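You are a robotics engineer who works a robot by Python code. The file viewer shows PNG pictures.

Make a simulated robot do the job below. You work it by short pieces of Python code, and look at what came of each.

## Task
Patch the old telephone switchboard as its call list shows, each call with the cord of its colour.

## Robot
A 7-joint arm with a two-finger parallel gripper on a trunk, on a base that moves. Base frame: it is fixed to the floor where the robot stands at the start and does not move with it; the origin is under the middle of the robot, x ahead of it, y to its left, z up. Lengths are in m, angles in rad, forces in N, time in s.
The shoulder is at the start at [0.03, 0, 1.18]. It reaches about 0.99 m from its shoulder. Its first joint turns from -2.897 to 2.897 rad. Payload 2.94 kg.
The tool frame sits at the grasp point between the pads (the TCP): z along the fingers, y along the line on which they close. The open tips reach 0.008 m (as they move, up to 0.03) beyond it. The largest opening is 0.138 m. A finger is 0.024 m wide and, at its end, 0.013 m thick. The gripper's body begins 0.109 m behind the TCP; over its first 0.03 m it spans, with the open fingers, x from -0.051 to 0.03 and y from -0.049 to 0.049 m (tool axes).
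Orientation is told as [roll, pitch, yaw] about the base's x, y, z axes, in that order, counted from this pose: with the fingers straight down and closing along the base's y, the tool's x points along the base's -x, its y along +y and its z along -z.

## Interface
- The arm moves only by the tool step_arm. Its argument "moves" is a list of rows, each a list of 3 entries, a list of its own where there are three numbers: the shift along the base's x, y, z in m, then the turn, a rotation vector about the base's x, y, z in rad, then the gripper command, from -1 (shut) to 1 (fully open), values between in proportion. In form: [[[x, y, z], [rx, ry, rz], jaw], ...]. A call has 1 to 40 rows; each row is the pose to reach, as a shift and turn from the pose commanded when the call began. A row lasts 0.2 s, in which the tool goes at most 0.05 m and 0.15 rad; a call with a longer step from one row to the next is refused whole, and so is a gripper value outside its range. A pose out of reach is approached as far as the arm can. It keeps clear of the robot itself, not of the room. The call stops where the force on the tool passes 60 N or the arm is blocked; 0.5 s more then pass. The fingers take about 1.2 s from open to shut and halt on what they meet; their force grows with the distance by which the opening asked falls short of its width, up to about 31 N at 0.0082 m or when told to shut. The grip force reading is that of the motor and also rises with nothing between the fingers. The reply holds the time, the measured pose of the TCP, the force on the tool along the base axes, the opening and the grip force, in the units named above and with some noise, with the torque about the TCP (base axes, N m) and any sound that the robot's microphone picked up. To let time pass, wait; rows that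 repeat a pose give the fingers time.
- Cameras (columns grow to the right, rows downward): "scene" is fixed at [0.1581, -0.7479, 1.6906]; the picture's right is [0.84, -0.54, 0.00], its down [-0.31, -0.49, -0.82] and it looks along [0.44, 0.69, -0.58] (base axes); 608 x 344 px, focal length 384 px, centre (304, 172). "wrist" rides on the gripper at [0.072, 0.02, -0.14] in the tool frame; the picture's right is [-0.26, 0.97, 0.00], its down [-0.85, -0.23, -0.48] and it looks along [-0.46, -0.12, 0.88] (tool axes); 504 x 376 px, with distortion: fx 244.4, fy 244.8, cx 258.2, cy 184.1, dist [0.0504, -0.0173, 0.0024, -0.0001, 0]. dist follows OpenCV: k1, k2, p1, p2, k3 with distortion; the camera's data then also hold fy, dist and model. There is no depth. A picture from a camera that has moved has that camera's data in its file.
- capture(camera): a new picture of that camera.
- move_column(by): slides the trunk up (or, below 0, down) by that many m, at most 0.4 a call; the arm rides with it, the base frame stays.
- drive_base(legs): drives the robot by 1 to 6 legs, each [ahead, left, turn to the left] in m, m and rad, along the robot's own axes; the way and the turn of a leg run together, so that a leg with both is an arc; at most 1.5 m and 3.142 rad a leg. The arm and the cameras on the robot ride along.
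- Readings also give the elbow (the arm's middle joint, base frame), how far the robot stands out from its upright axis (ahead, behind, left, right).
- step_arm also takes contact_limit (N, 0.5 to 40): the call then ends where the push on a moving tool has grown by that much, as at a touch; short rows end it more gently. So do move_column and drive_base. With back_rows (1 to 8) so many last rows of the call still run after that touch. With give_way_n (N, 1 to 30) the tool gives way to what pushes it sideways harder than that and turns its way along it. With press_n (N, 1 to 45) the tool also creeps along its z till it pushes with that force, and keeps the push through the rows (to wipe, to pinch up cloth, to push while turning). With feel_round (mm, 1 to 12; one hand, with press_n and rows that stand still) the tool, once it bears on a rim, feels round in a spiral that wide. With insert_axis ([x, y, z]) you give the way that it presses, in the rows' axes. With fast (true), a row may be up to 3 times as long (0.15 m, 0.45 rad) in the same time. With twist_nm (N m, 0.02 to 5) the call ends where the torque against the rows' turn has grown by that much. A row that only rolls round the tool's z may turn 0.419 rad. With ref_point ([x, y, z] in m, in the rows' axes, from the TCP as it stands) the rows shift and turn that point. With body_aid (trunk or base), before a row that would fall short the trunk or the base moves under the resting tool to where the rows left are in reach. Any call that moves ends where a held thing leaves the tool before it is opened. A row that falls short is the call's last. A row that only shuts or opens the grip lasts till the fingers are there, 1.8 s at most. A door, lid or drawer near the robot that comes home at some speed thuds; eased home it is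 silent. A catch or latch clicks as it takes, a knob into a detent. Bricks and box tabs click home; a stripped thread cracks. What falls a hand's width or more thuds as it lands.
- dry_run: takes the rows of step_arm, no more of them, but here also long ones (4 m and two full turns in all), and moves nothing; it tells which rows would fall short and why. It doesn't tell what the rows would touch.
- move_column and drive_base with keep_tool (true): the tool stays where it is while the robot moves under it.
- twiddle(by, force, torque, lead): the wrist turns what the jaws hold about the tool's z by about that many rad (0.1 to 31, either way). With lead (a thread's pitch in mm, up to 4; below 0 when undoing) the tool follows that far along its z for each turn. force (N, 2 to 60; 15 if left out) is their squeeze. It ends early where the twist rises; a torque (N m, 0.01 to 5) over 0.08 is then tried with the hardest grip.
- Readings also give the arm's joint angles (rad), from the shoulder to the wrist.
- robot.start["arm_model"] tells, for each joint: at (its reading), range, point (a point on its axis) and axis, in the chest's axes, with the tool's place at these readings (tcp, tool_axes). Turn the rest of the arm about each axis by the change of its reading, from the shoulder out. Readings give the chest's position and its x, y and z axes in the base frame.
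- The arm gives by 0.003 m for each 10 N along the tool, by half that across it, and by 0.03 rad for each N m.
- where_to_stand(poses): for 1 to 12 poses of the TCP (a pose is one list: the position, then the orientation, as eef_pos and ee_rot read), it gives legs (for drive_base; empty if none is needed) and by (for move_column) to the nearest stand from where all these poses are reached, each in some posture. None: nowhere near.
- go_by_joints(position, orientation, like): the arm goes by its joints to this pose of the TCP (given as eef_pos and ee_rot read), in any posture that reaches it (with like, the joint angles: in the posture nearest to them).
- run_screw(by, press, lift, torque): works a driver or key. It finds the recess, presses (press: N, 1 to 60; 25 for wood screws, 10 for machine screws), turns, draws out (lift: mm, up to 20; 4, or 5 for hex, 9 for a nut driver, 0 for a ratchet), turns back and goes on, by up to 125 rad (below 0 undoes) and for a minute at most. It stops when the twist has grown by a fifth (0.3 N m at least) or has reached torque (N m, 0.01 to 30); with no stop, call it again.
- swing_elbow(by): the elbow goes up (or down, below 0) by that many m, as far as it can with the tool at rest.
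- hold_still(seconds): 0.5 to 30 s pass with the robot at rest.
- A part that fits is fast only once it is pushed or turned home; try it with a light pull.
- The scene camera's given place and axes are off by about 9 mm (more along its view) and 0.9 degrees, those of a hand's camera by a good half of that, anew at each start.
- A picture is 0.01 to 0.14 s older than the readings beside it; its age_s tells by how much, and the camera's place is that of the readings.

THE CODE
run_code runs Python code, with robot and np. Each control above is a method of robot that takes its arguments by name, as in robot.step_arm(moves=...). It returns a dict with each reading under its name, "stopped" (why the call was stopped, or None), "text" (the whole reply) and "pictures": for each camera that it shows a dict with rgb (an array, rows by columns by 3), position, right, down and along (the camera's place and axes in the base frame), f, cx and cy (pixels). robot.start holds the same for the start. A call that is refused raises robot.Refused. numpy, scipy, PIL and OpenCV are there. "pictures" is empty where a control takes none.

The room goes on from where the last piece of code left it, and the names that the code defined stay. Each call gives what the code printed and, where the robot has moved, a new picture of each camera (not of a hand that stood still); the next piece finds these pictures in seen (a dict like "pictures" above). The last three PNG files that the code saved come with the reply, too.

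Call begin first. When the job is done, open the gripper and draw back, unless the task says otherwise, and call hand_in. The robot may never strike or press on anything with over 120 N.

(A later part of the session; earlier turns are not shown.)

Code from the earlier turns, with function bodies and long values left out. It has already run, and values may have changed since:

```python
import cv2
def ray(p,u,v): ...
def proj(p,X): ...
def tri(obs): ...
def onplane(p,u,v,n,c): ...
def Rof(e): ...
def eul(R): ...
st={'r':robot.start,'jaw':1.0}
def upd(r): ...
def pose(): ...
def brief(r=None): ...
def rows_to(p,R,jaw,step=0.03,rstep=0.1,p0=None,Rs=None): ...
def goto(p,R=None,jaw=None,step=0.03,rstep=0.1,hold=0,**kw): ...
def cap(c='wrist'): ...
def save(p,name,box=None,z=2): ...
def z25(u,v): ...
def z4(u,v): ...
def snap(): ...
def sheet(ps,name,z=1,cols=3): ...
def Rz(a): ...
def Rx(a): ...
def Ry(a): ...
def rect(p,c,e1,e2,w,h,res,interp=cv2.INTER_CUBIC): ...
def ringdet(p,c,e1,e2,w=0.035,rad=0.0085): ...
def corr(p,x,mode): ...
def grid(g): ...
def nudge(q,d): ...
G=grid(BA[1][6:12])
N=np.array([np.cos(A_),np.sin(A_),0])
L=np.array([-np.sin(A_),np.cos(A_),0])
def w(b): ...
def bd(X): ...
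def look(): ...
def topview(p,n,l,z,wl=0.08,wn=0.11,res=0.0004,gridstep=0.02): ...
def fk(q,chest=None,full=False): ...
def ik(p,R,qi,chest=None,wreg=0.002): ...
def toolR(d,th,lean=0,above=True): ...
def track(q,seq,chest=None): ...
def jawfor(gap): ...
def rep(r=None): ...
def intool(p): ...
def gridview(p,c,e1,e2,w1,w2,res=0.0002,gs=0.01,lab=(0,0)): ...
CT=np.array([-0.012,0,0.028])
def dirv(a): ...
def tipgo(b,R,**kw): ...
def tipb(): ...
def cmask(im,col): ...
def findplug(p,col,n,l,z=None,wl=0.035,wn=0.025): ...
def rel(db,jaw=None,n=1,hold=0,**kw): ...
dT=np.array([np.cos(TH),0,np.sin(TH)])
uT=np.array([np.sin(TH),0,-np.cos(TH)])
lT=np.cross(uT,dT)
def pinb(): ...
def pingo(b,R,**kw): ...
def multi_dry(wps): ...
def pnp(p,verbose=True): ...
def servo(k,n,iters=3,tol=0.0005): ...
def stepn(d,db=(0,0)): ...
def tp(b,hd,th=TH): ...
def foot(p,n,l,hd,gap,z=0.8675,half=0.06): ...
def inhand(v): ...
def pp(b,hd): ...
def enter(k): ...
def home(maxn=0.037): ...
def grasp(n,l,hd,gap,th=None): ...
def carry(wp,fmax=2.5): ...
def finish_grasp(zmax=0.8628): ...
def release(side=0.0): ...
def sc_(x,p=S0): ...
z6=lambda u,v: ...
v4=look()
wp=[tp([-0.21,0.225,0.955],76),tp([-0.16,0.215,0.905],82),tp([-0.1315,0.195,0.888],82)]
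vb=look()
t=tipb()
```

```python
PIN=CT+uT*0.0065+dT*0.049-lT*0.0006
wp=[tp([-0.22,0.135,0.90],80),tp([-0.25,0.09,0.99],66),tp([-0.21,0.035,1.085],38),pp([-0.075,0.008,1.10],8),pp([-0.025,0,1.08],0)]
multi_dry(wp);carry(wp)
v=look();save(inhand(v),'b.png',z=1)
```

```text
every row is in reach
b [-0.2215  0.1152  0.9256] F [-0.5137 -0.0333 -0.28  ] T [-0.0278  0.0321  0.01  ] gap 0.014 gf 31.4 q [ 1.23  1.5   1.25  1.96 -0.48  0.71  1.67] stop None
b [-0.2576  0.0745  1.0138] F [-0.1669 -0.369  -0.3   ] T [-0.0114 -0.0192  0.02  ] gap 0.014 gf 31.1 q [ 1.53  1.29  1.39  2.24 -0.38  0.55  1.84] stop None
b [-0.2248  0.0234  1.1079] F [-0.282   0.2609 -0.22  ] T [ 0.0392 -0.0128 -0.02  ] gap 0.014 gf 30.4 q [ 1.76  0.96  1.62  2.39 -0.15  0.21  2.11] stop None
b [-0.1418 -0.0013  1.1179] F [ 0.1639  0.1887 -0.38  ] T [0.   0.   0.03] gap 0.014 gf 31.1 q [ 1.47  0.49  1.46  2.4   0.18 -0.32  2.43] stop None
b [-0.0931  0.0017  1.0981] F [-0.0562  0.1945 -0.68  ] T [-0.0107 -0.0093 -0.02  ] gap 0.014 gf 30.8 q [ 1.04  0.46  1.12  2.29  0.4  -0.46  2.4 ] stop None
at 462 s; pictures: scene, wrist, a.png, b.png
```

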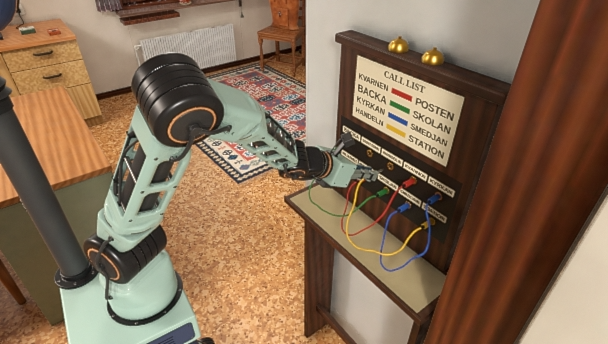

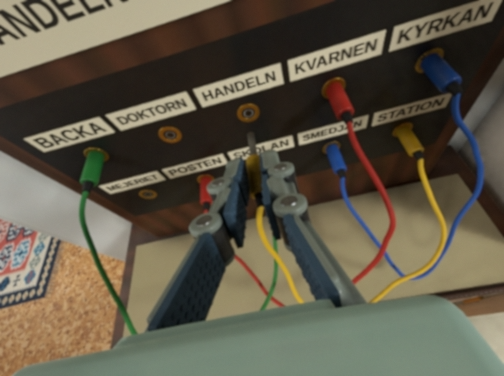

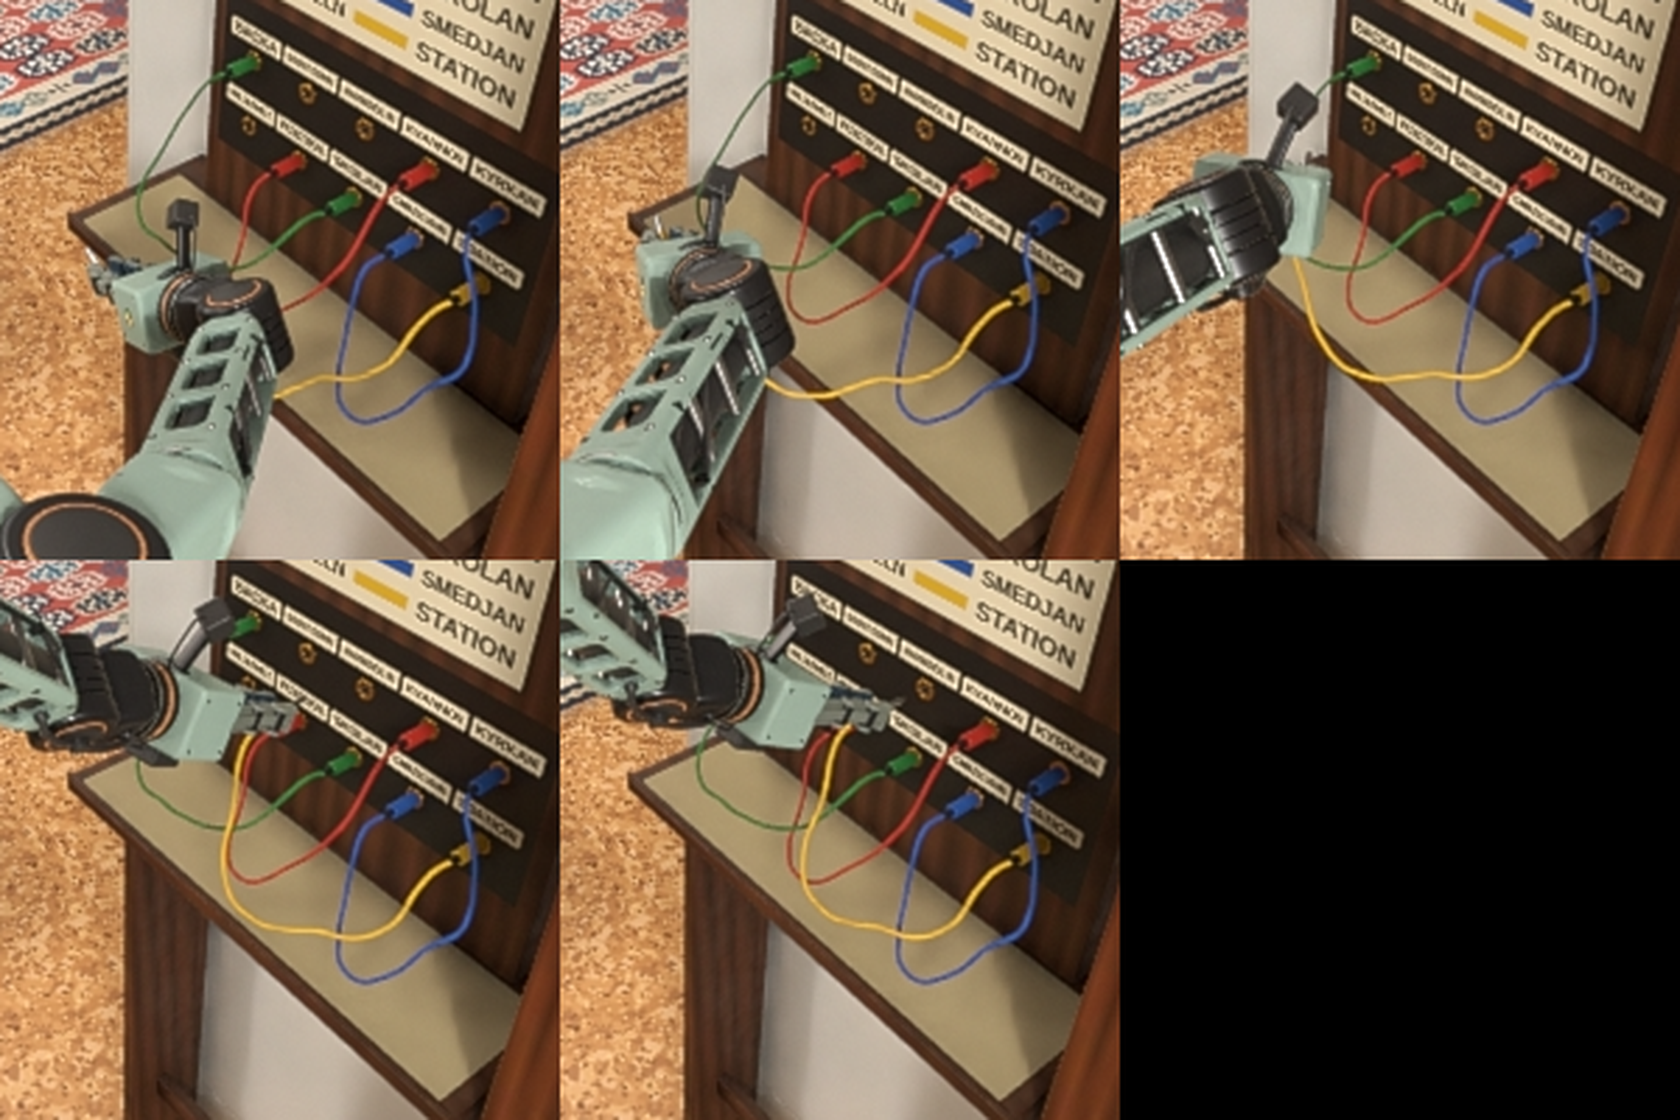

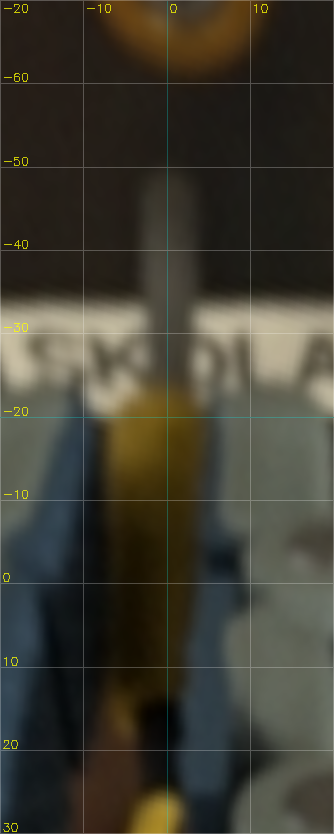

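```python
PIN=CT+uT*0.0065+dT*0.049-lT*0.0003
v=servo('T3',-0.010,iters=1)
if enter('T3'):
    if home():
        if release():
            v1=look();save(v1,'b.png',z=2.5)
```

```text
pnp ['T2', 'T3'] [ 0.0005 -0.0003  0.0009] [ 0.0004 -0.0003 -0.0003] rms 0.02
pin [-0.0254  0.001   1.0807] err [ 0.0154 -0.001  -0.0008] dir [ 1.     -0.0014 -0.0049]
pnp ['T2', 'T3'] [-0.0006  0.0003  0.0004] [ 0.0004 -0.0001  0.0001] rms 0.03
pin [-0.0106  0.      1.0796] err [ 0.0006 -0.      0.0004] dir [ 1.     -0.001  -0.0031]
pnp ['T2', 'T3'] [-0.0006  0.0003  0.0004] [ 0.0004 -0.0001  0.0001] rms 0.03
pin [-0.0106  0.      1.0796] err [ 0.0066 -0.      0.0004] dir [ 1.     -0.001  -0.0031]
pnp ['T2', 'T3'] [-0.0008 -0.0001 -0.0008] [ 0.0002  0.0003 -0.0003] rms 0.02
pin [-0.0034  0.0002  1.0801] err [-0.0006 -0.0002 -0.0001] dir [ 1.     -0.0013 -0.0035]
b [-0.0571  0.0017  1.098 ] F [-2.6005  0.0865 -2.3   ] T [ 0.0029  0.1803 -0.1   ] gap 0.014 gf 31.0 q [ 0.91  0.52  1.01  2.17  0.47 -0.42  2.32] stop None
[0.01   0.0011 1.0794]
[0.013  0.0002 1.0796] [-2.5 -0.6 -1.3] [-0.01  0.16 -0.01] []
[0.0144 0.0002 1.0803] [-3.5  0.  -2.1] [0.02 0.14 0.  ] []
[ 0.0173 -0.0013  1.0796] [-2.7  0.5 -3.2] [-0.03  0.19  0.  ] []
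[0.0176 0.0004 1.0801] [-3.  -0.3 -2.1] [-0.01  0.13 -0.04] []
[0.0206 0.0001 1.0788] [-5.   0.5 -2.2] [0.01 0.18 0.04] []
[ 0.021  -0.      1.0798] [-7.6  0.5 -0.9] [0.   0.17 0.07] []
[ 0.0217 -0.0001  1.0797] [-10.1   0.1  -0.5] [0.  0.2 0. ] []
[0.0244 0.0012 1.08  ] [-7.7 -0.6 -0.7] [-0.02  0.15 -0.07] []
[ 0.0261 -0.0001  1.0796] [-8.2 -0.3 -1. ] [0.   0.18 0.03] []
[ 0.0279 -0.0007  1.0797] [-7.6  0.1 -1.3] [0.02 0.23 0.03] []
[0.0303 0.001  1.0808] [-8.1  0.7 -1.9] [0.03 0.22 0.01] ['heard: snap']
[ 0.0309 -0.0002  1.079 ] [-10.   -0.1  -1. ] [-0.01  0.22  0.  ] []
[ 0.031  -0.0003  1.079 ] [-14.5  -0.5  -0.8] [-0.02  0.23  0.01] []
[ 0.031  -0.0003  1.079 ] [-17.2  -1.    0. ] [-0.04  0.27  0.  ] []
[ 0.031  -0.0002  1.079 ] [-14.3  -1.2  -0.1] [-0.    0.23  0.  ] []
[ 0.031  -0.0006  1.0789] [-10.   -0.7  -0.6] [0.03 0.22 0.01] []
[ 0.031  -0.0005  1.0788] [-6.8 -0.5 -1.9] [0.01 0.18 0.  ] []
[ 0.031  -0.0003  1.079 ] [-1.5  0.  -1.5] [0.03 0.13 0.05] []
[ 0.031  -0.0003  1.0791] [ 1.2 -0.7 -0.4] [-0.02  0.02  0.01] []
[ 0.031  -0.0003  1.0791] [2.5 0.1 0. ] [-0.01 -0.04  0.02] []
snap True depth 0.03100821483700623 after pull 0.030990688871612566
b [-0.0377  0.0014  1.0978] F [0.6299 0.1152 0.09  ] T [ 0.0192 -0.0114  0.03  ] gap 0.0256 gf 0.0 q [ 0.86  0.56  0.98  2.11  0.48 -0.43  2.29] stop None
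b [-0.0628  0.0021  1.1178] F [0.043  0.5985 0.4   ] T [-0.0107 -0.0093 -0.01  ] gap 0.0256 gf 0.1 q [ 0.96  0.46  1.06  2.18  0.47 -0.39  2.34] stop None
b [-0.1334  0.0006  1.1479] F [-0.0143 -0.1995  0.5   ] T [-0.0029 -0.0399 -0.02  ] gap 0.0256 gf 0.1 q [ 1.48  0.27  1.51  2.37  0.32 -0.31  2.58] stop None
at 488 s; pictures: scene, wrist, b.png
```

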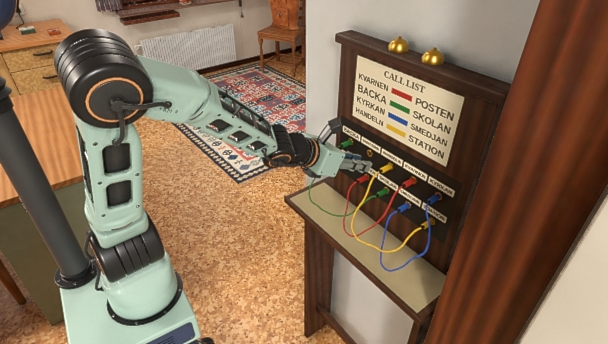

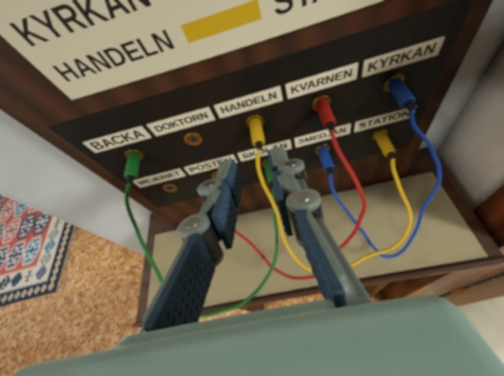

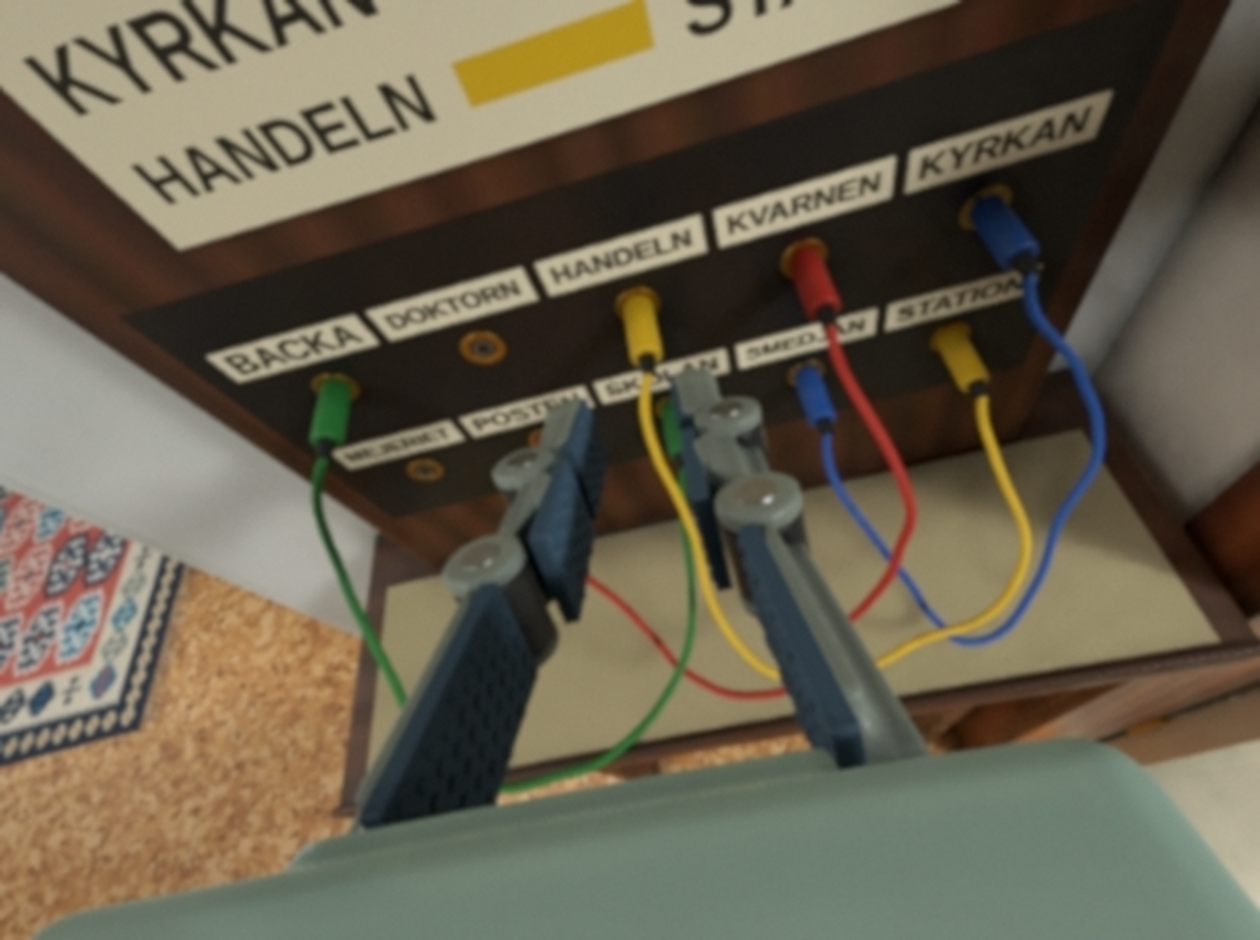

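```python
goto(*tp([-0.13,0.0,1.115],0),jaw=1.0,hold=6);rep()
vf=pnp(look())
tiles=[]
for k in ['T1','T3','T4','T5','B2','B3','B4','B5']:
    im=gridview(vf,G[k]-N*0.025,-L,-N,0.02,0.04,res=0.00018,gs=0.005,lab=(0,25));cv2.putText(im,k,(150,430),0,0.9,(255,255,255),2);tiles.append(im)
sheet(tiles,'a.png',cols=4,z=1.3);save(vf,'b.png',z=2.5)
```

```text
b [-0.1481  0.0003  1.1403] F [-0.2445 -0.193   0.28  ] T [-0.0121 -0.0292  0.01  ] gap 0.1377 gf 0.0 q [ 1.55  0.29  1.58  2.42  0.3  -0.35  2.58] stop None
pnp ['T2'] [ 0.0005 -0.0004  0.0004] [ 0.     -0.0004 -0.0004] rms 0.02
at 489 s; pictures: scene, wrist, a.png, b.png
```

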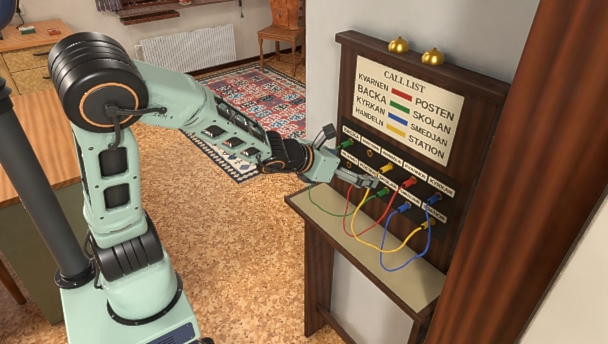

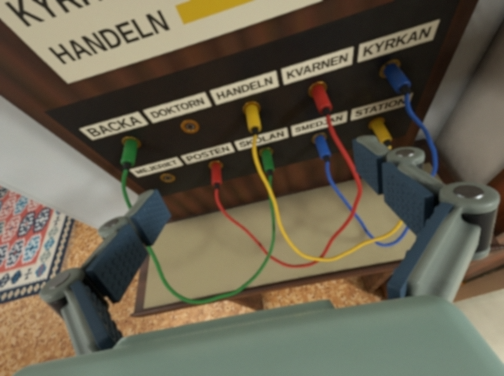

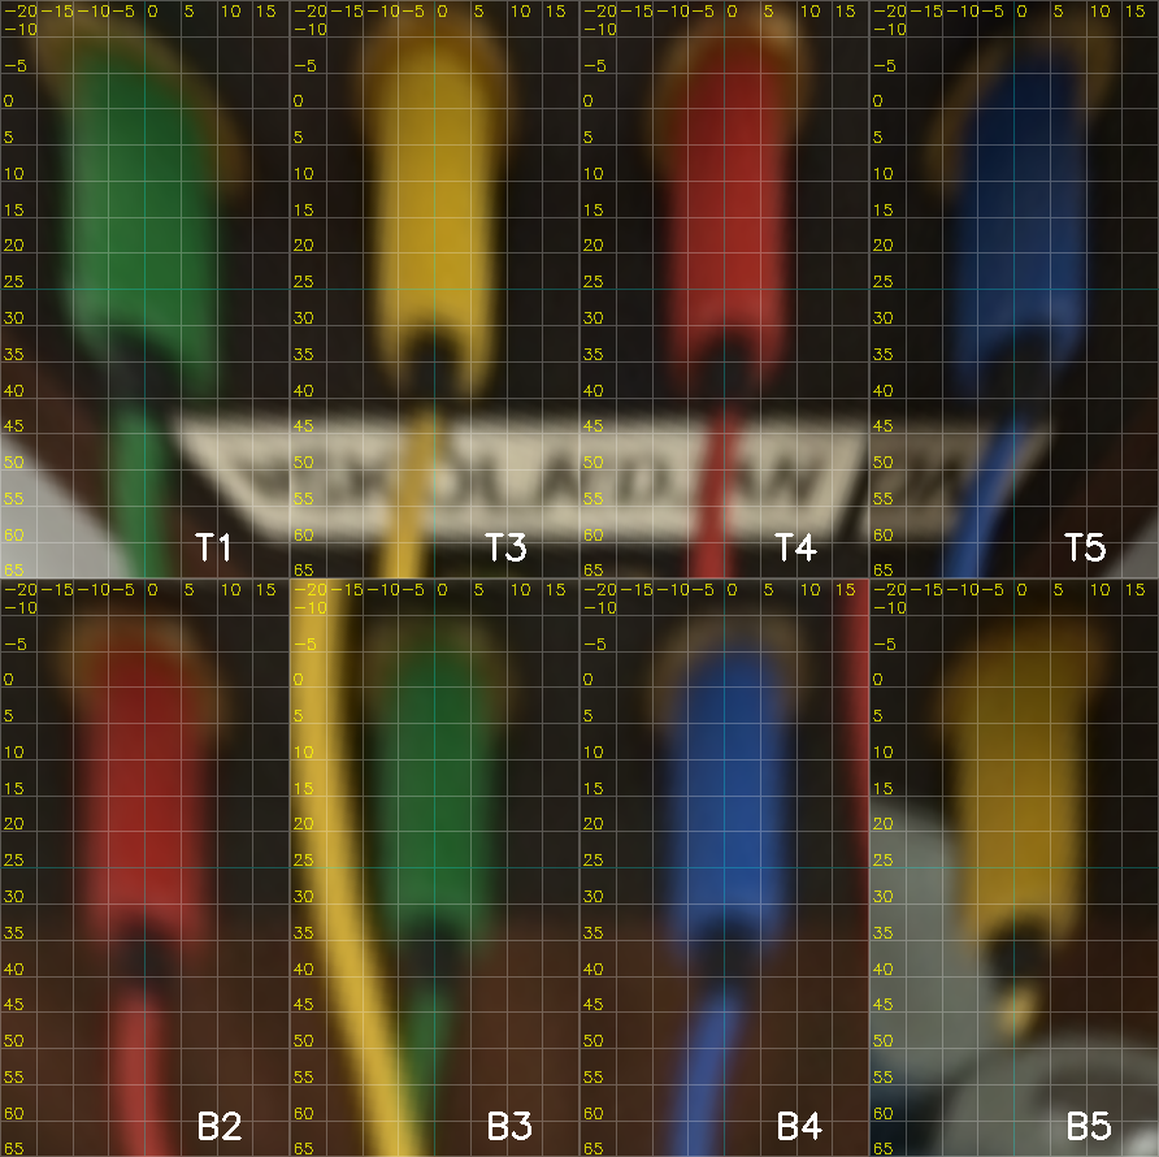

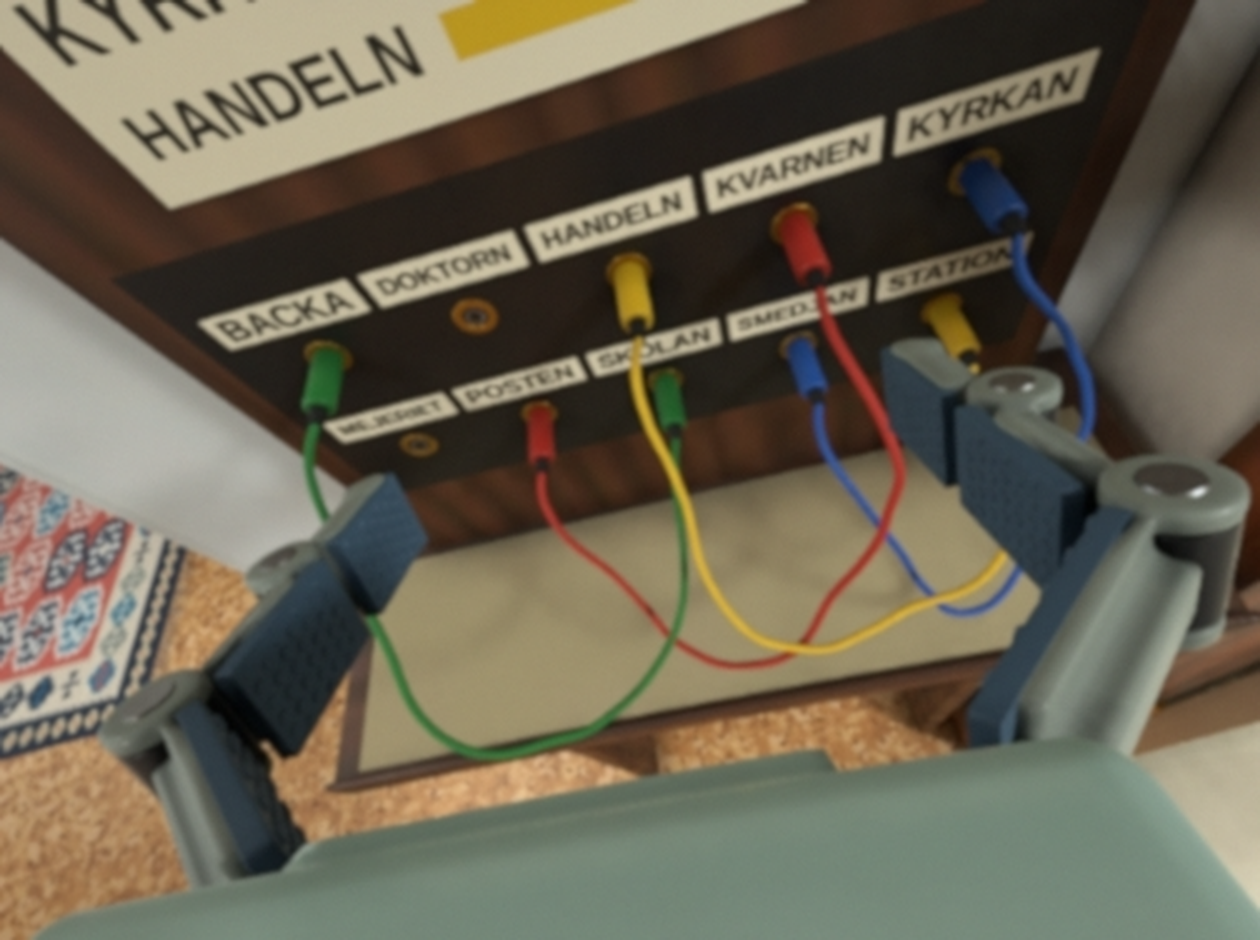

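```python
rel([0,0,0.05],n=4,hold=1);rep()
r=upd(robot.drive_base(legs=[[-0.12,0.15,0]]));rep()
r=upd(robot.hold_still(seconds=3));rep()
save(cap('scene'),'a.png',(280,20,490,330),4.5)
```

```text
b [-0.1477 -0.001   1.1909] F [ 0.4486 -0.734  -1.4   ] T [-0.0406 -0.0071 -0.05  ] gap 0.1377 gf 0.0 q [ 2.    0.24  2.01  2.35  0.43 -0.16  2.51] stop None
b [-0.2545  0.1562  1.1906] F [0.4348 0.4701 0.7   ] T [-0.0399  0.0029 -0.02  ] gap 0.1377 gf 0.0 q [ 1.99  0.24  2.01  2.35  0.43 -0.17  2.51] stop None
b [-0.2547  0.1566  1.1906] F [-0.0192  0.0114 -0.05  ] T [-0.0007 -0.01   -0.01  ] gap 0.1377 gf 0.2 q [ 1.99  0.24  2.01  2.35  0.43 -0.17  2.51] stop None
at 496 s; pictures: scene, wrist, a.png
```

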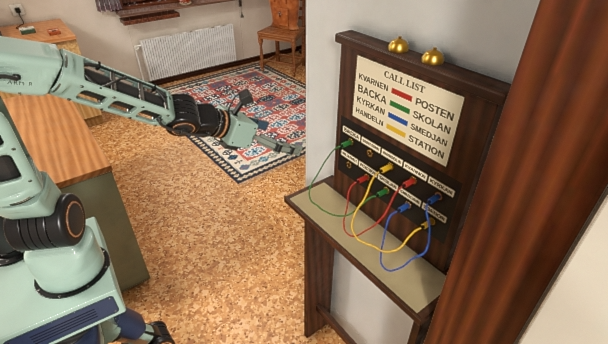

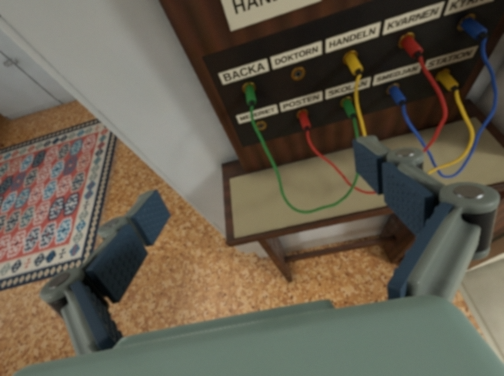

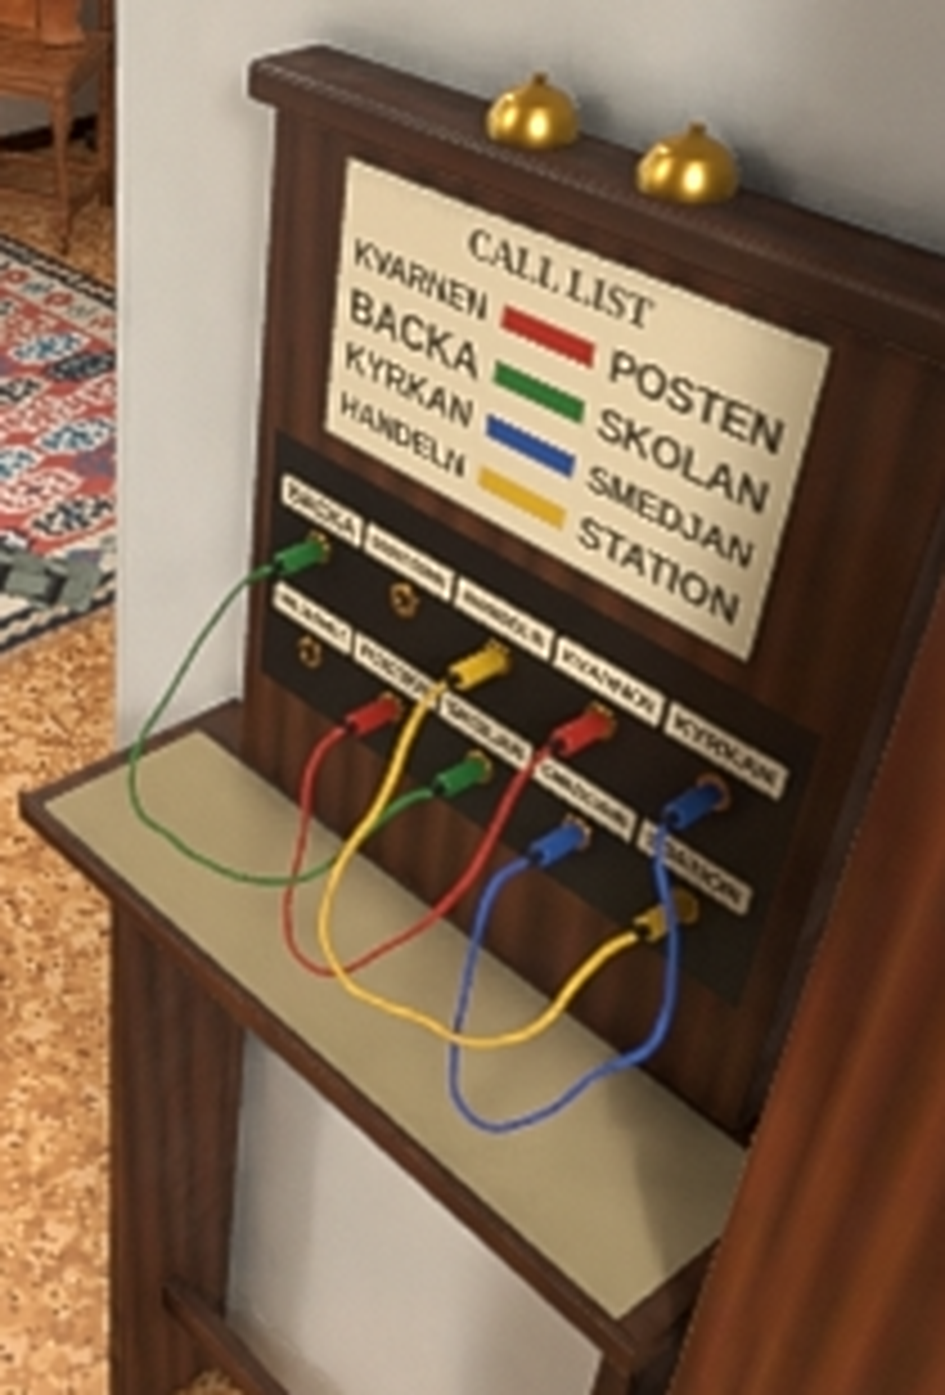

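Request:
hand_in()

```text
Handed in.
```

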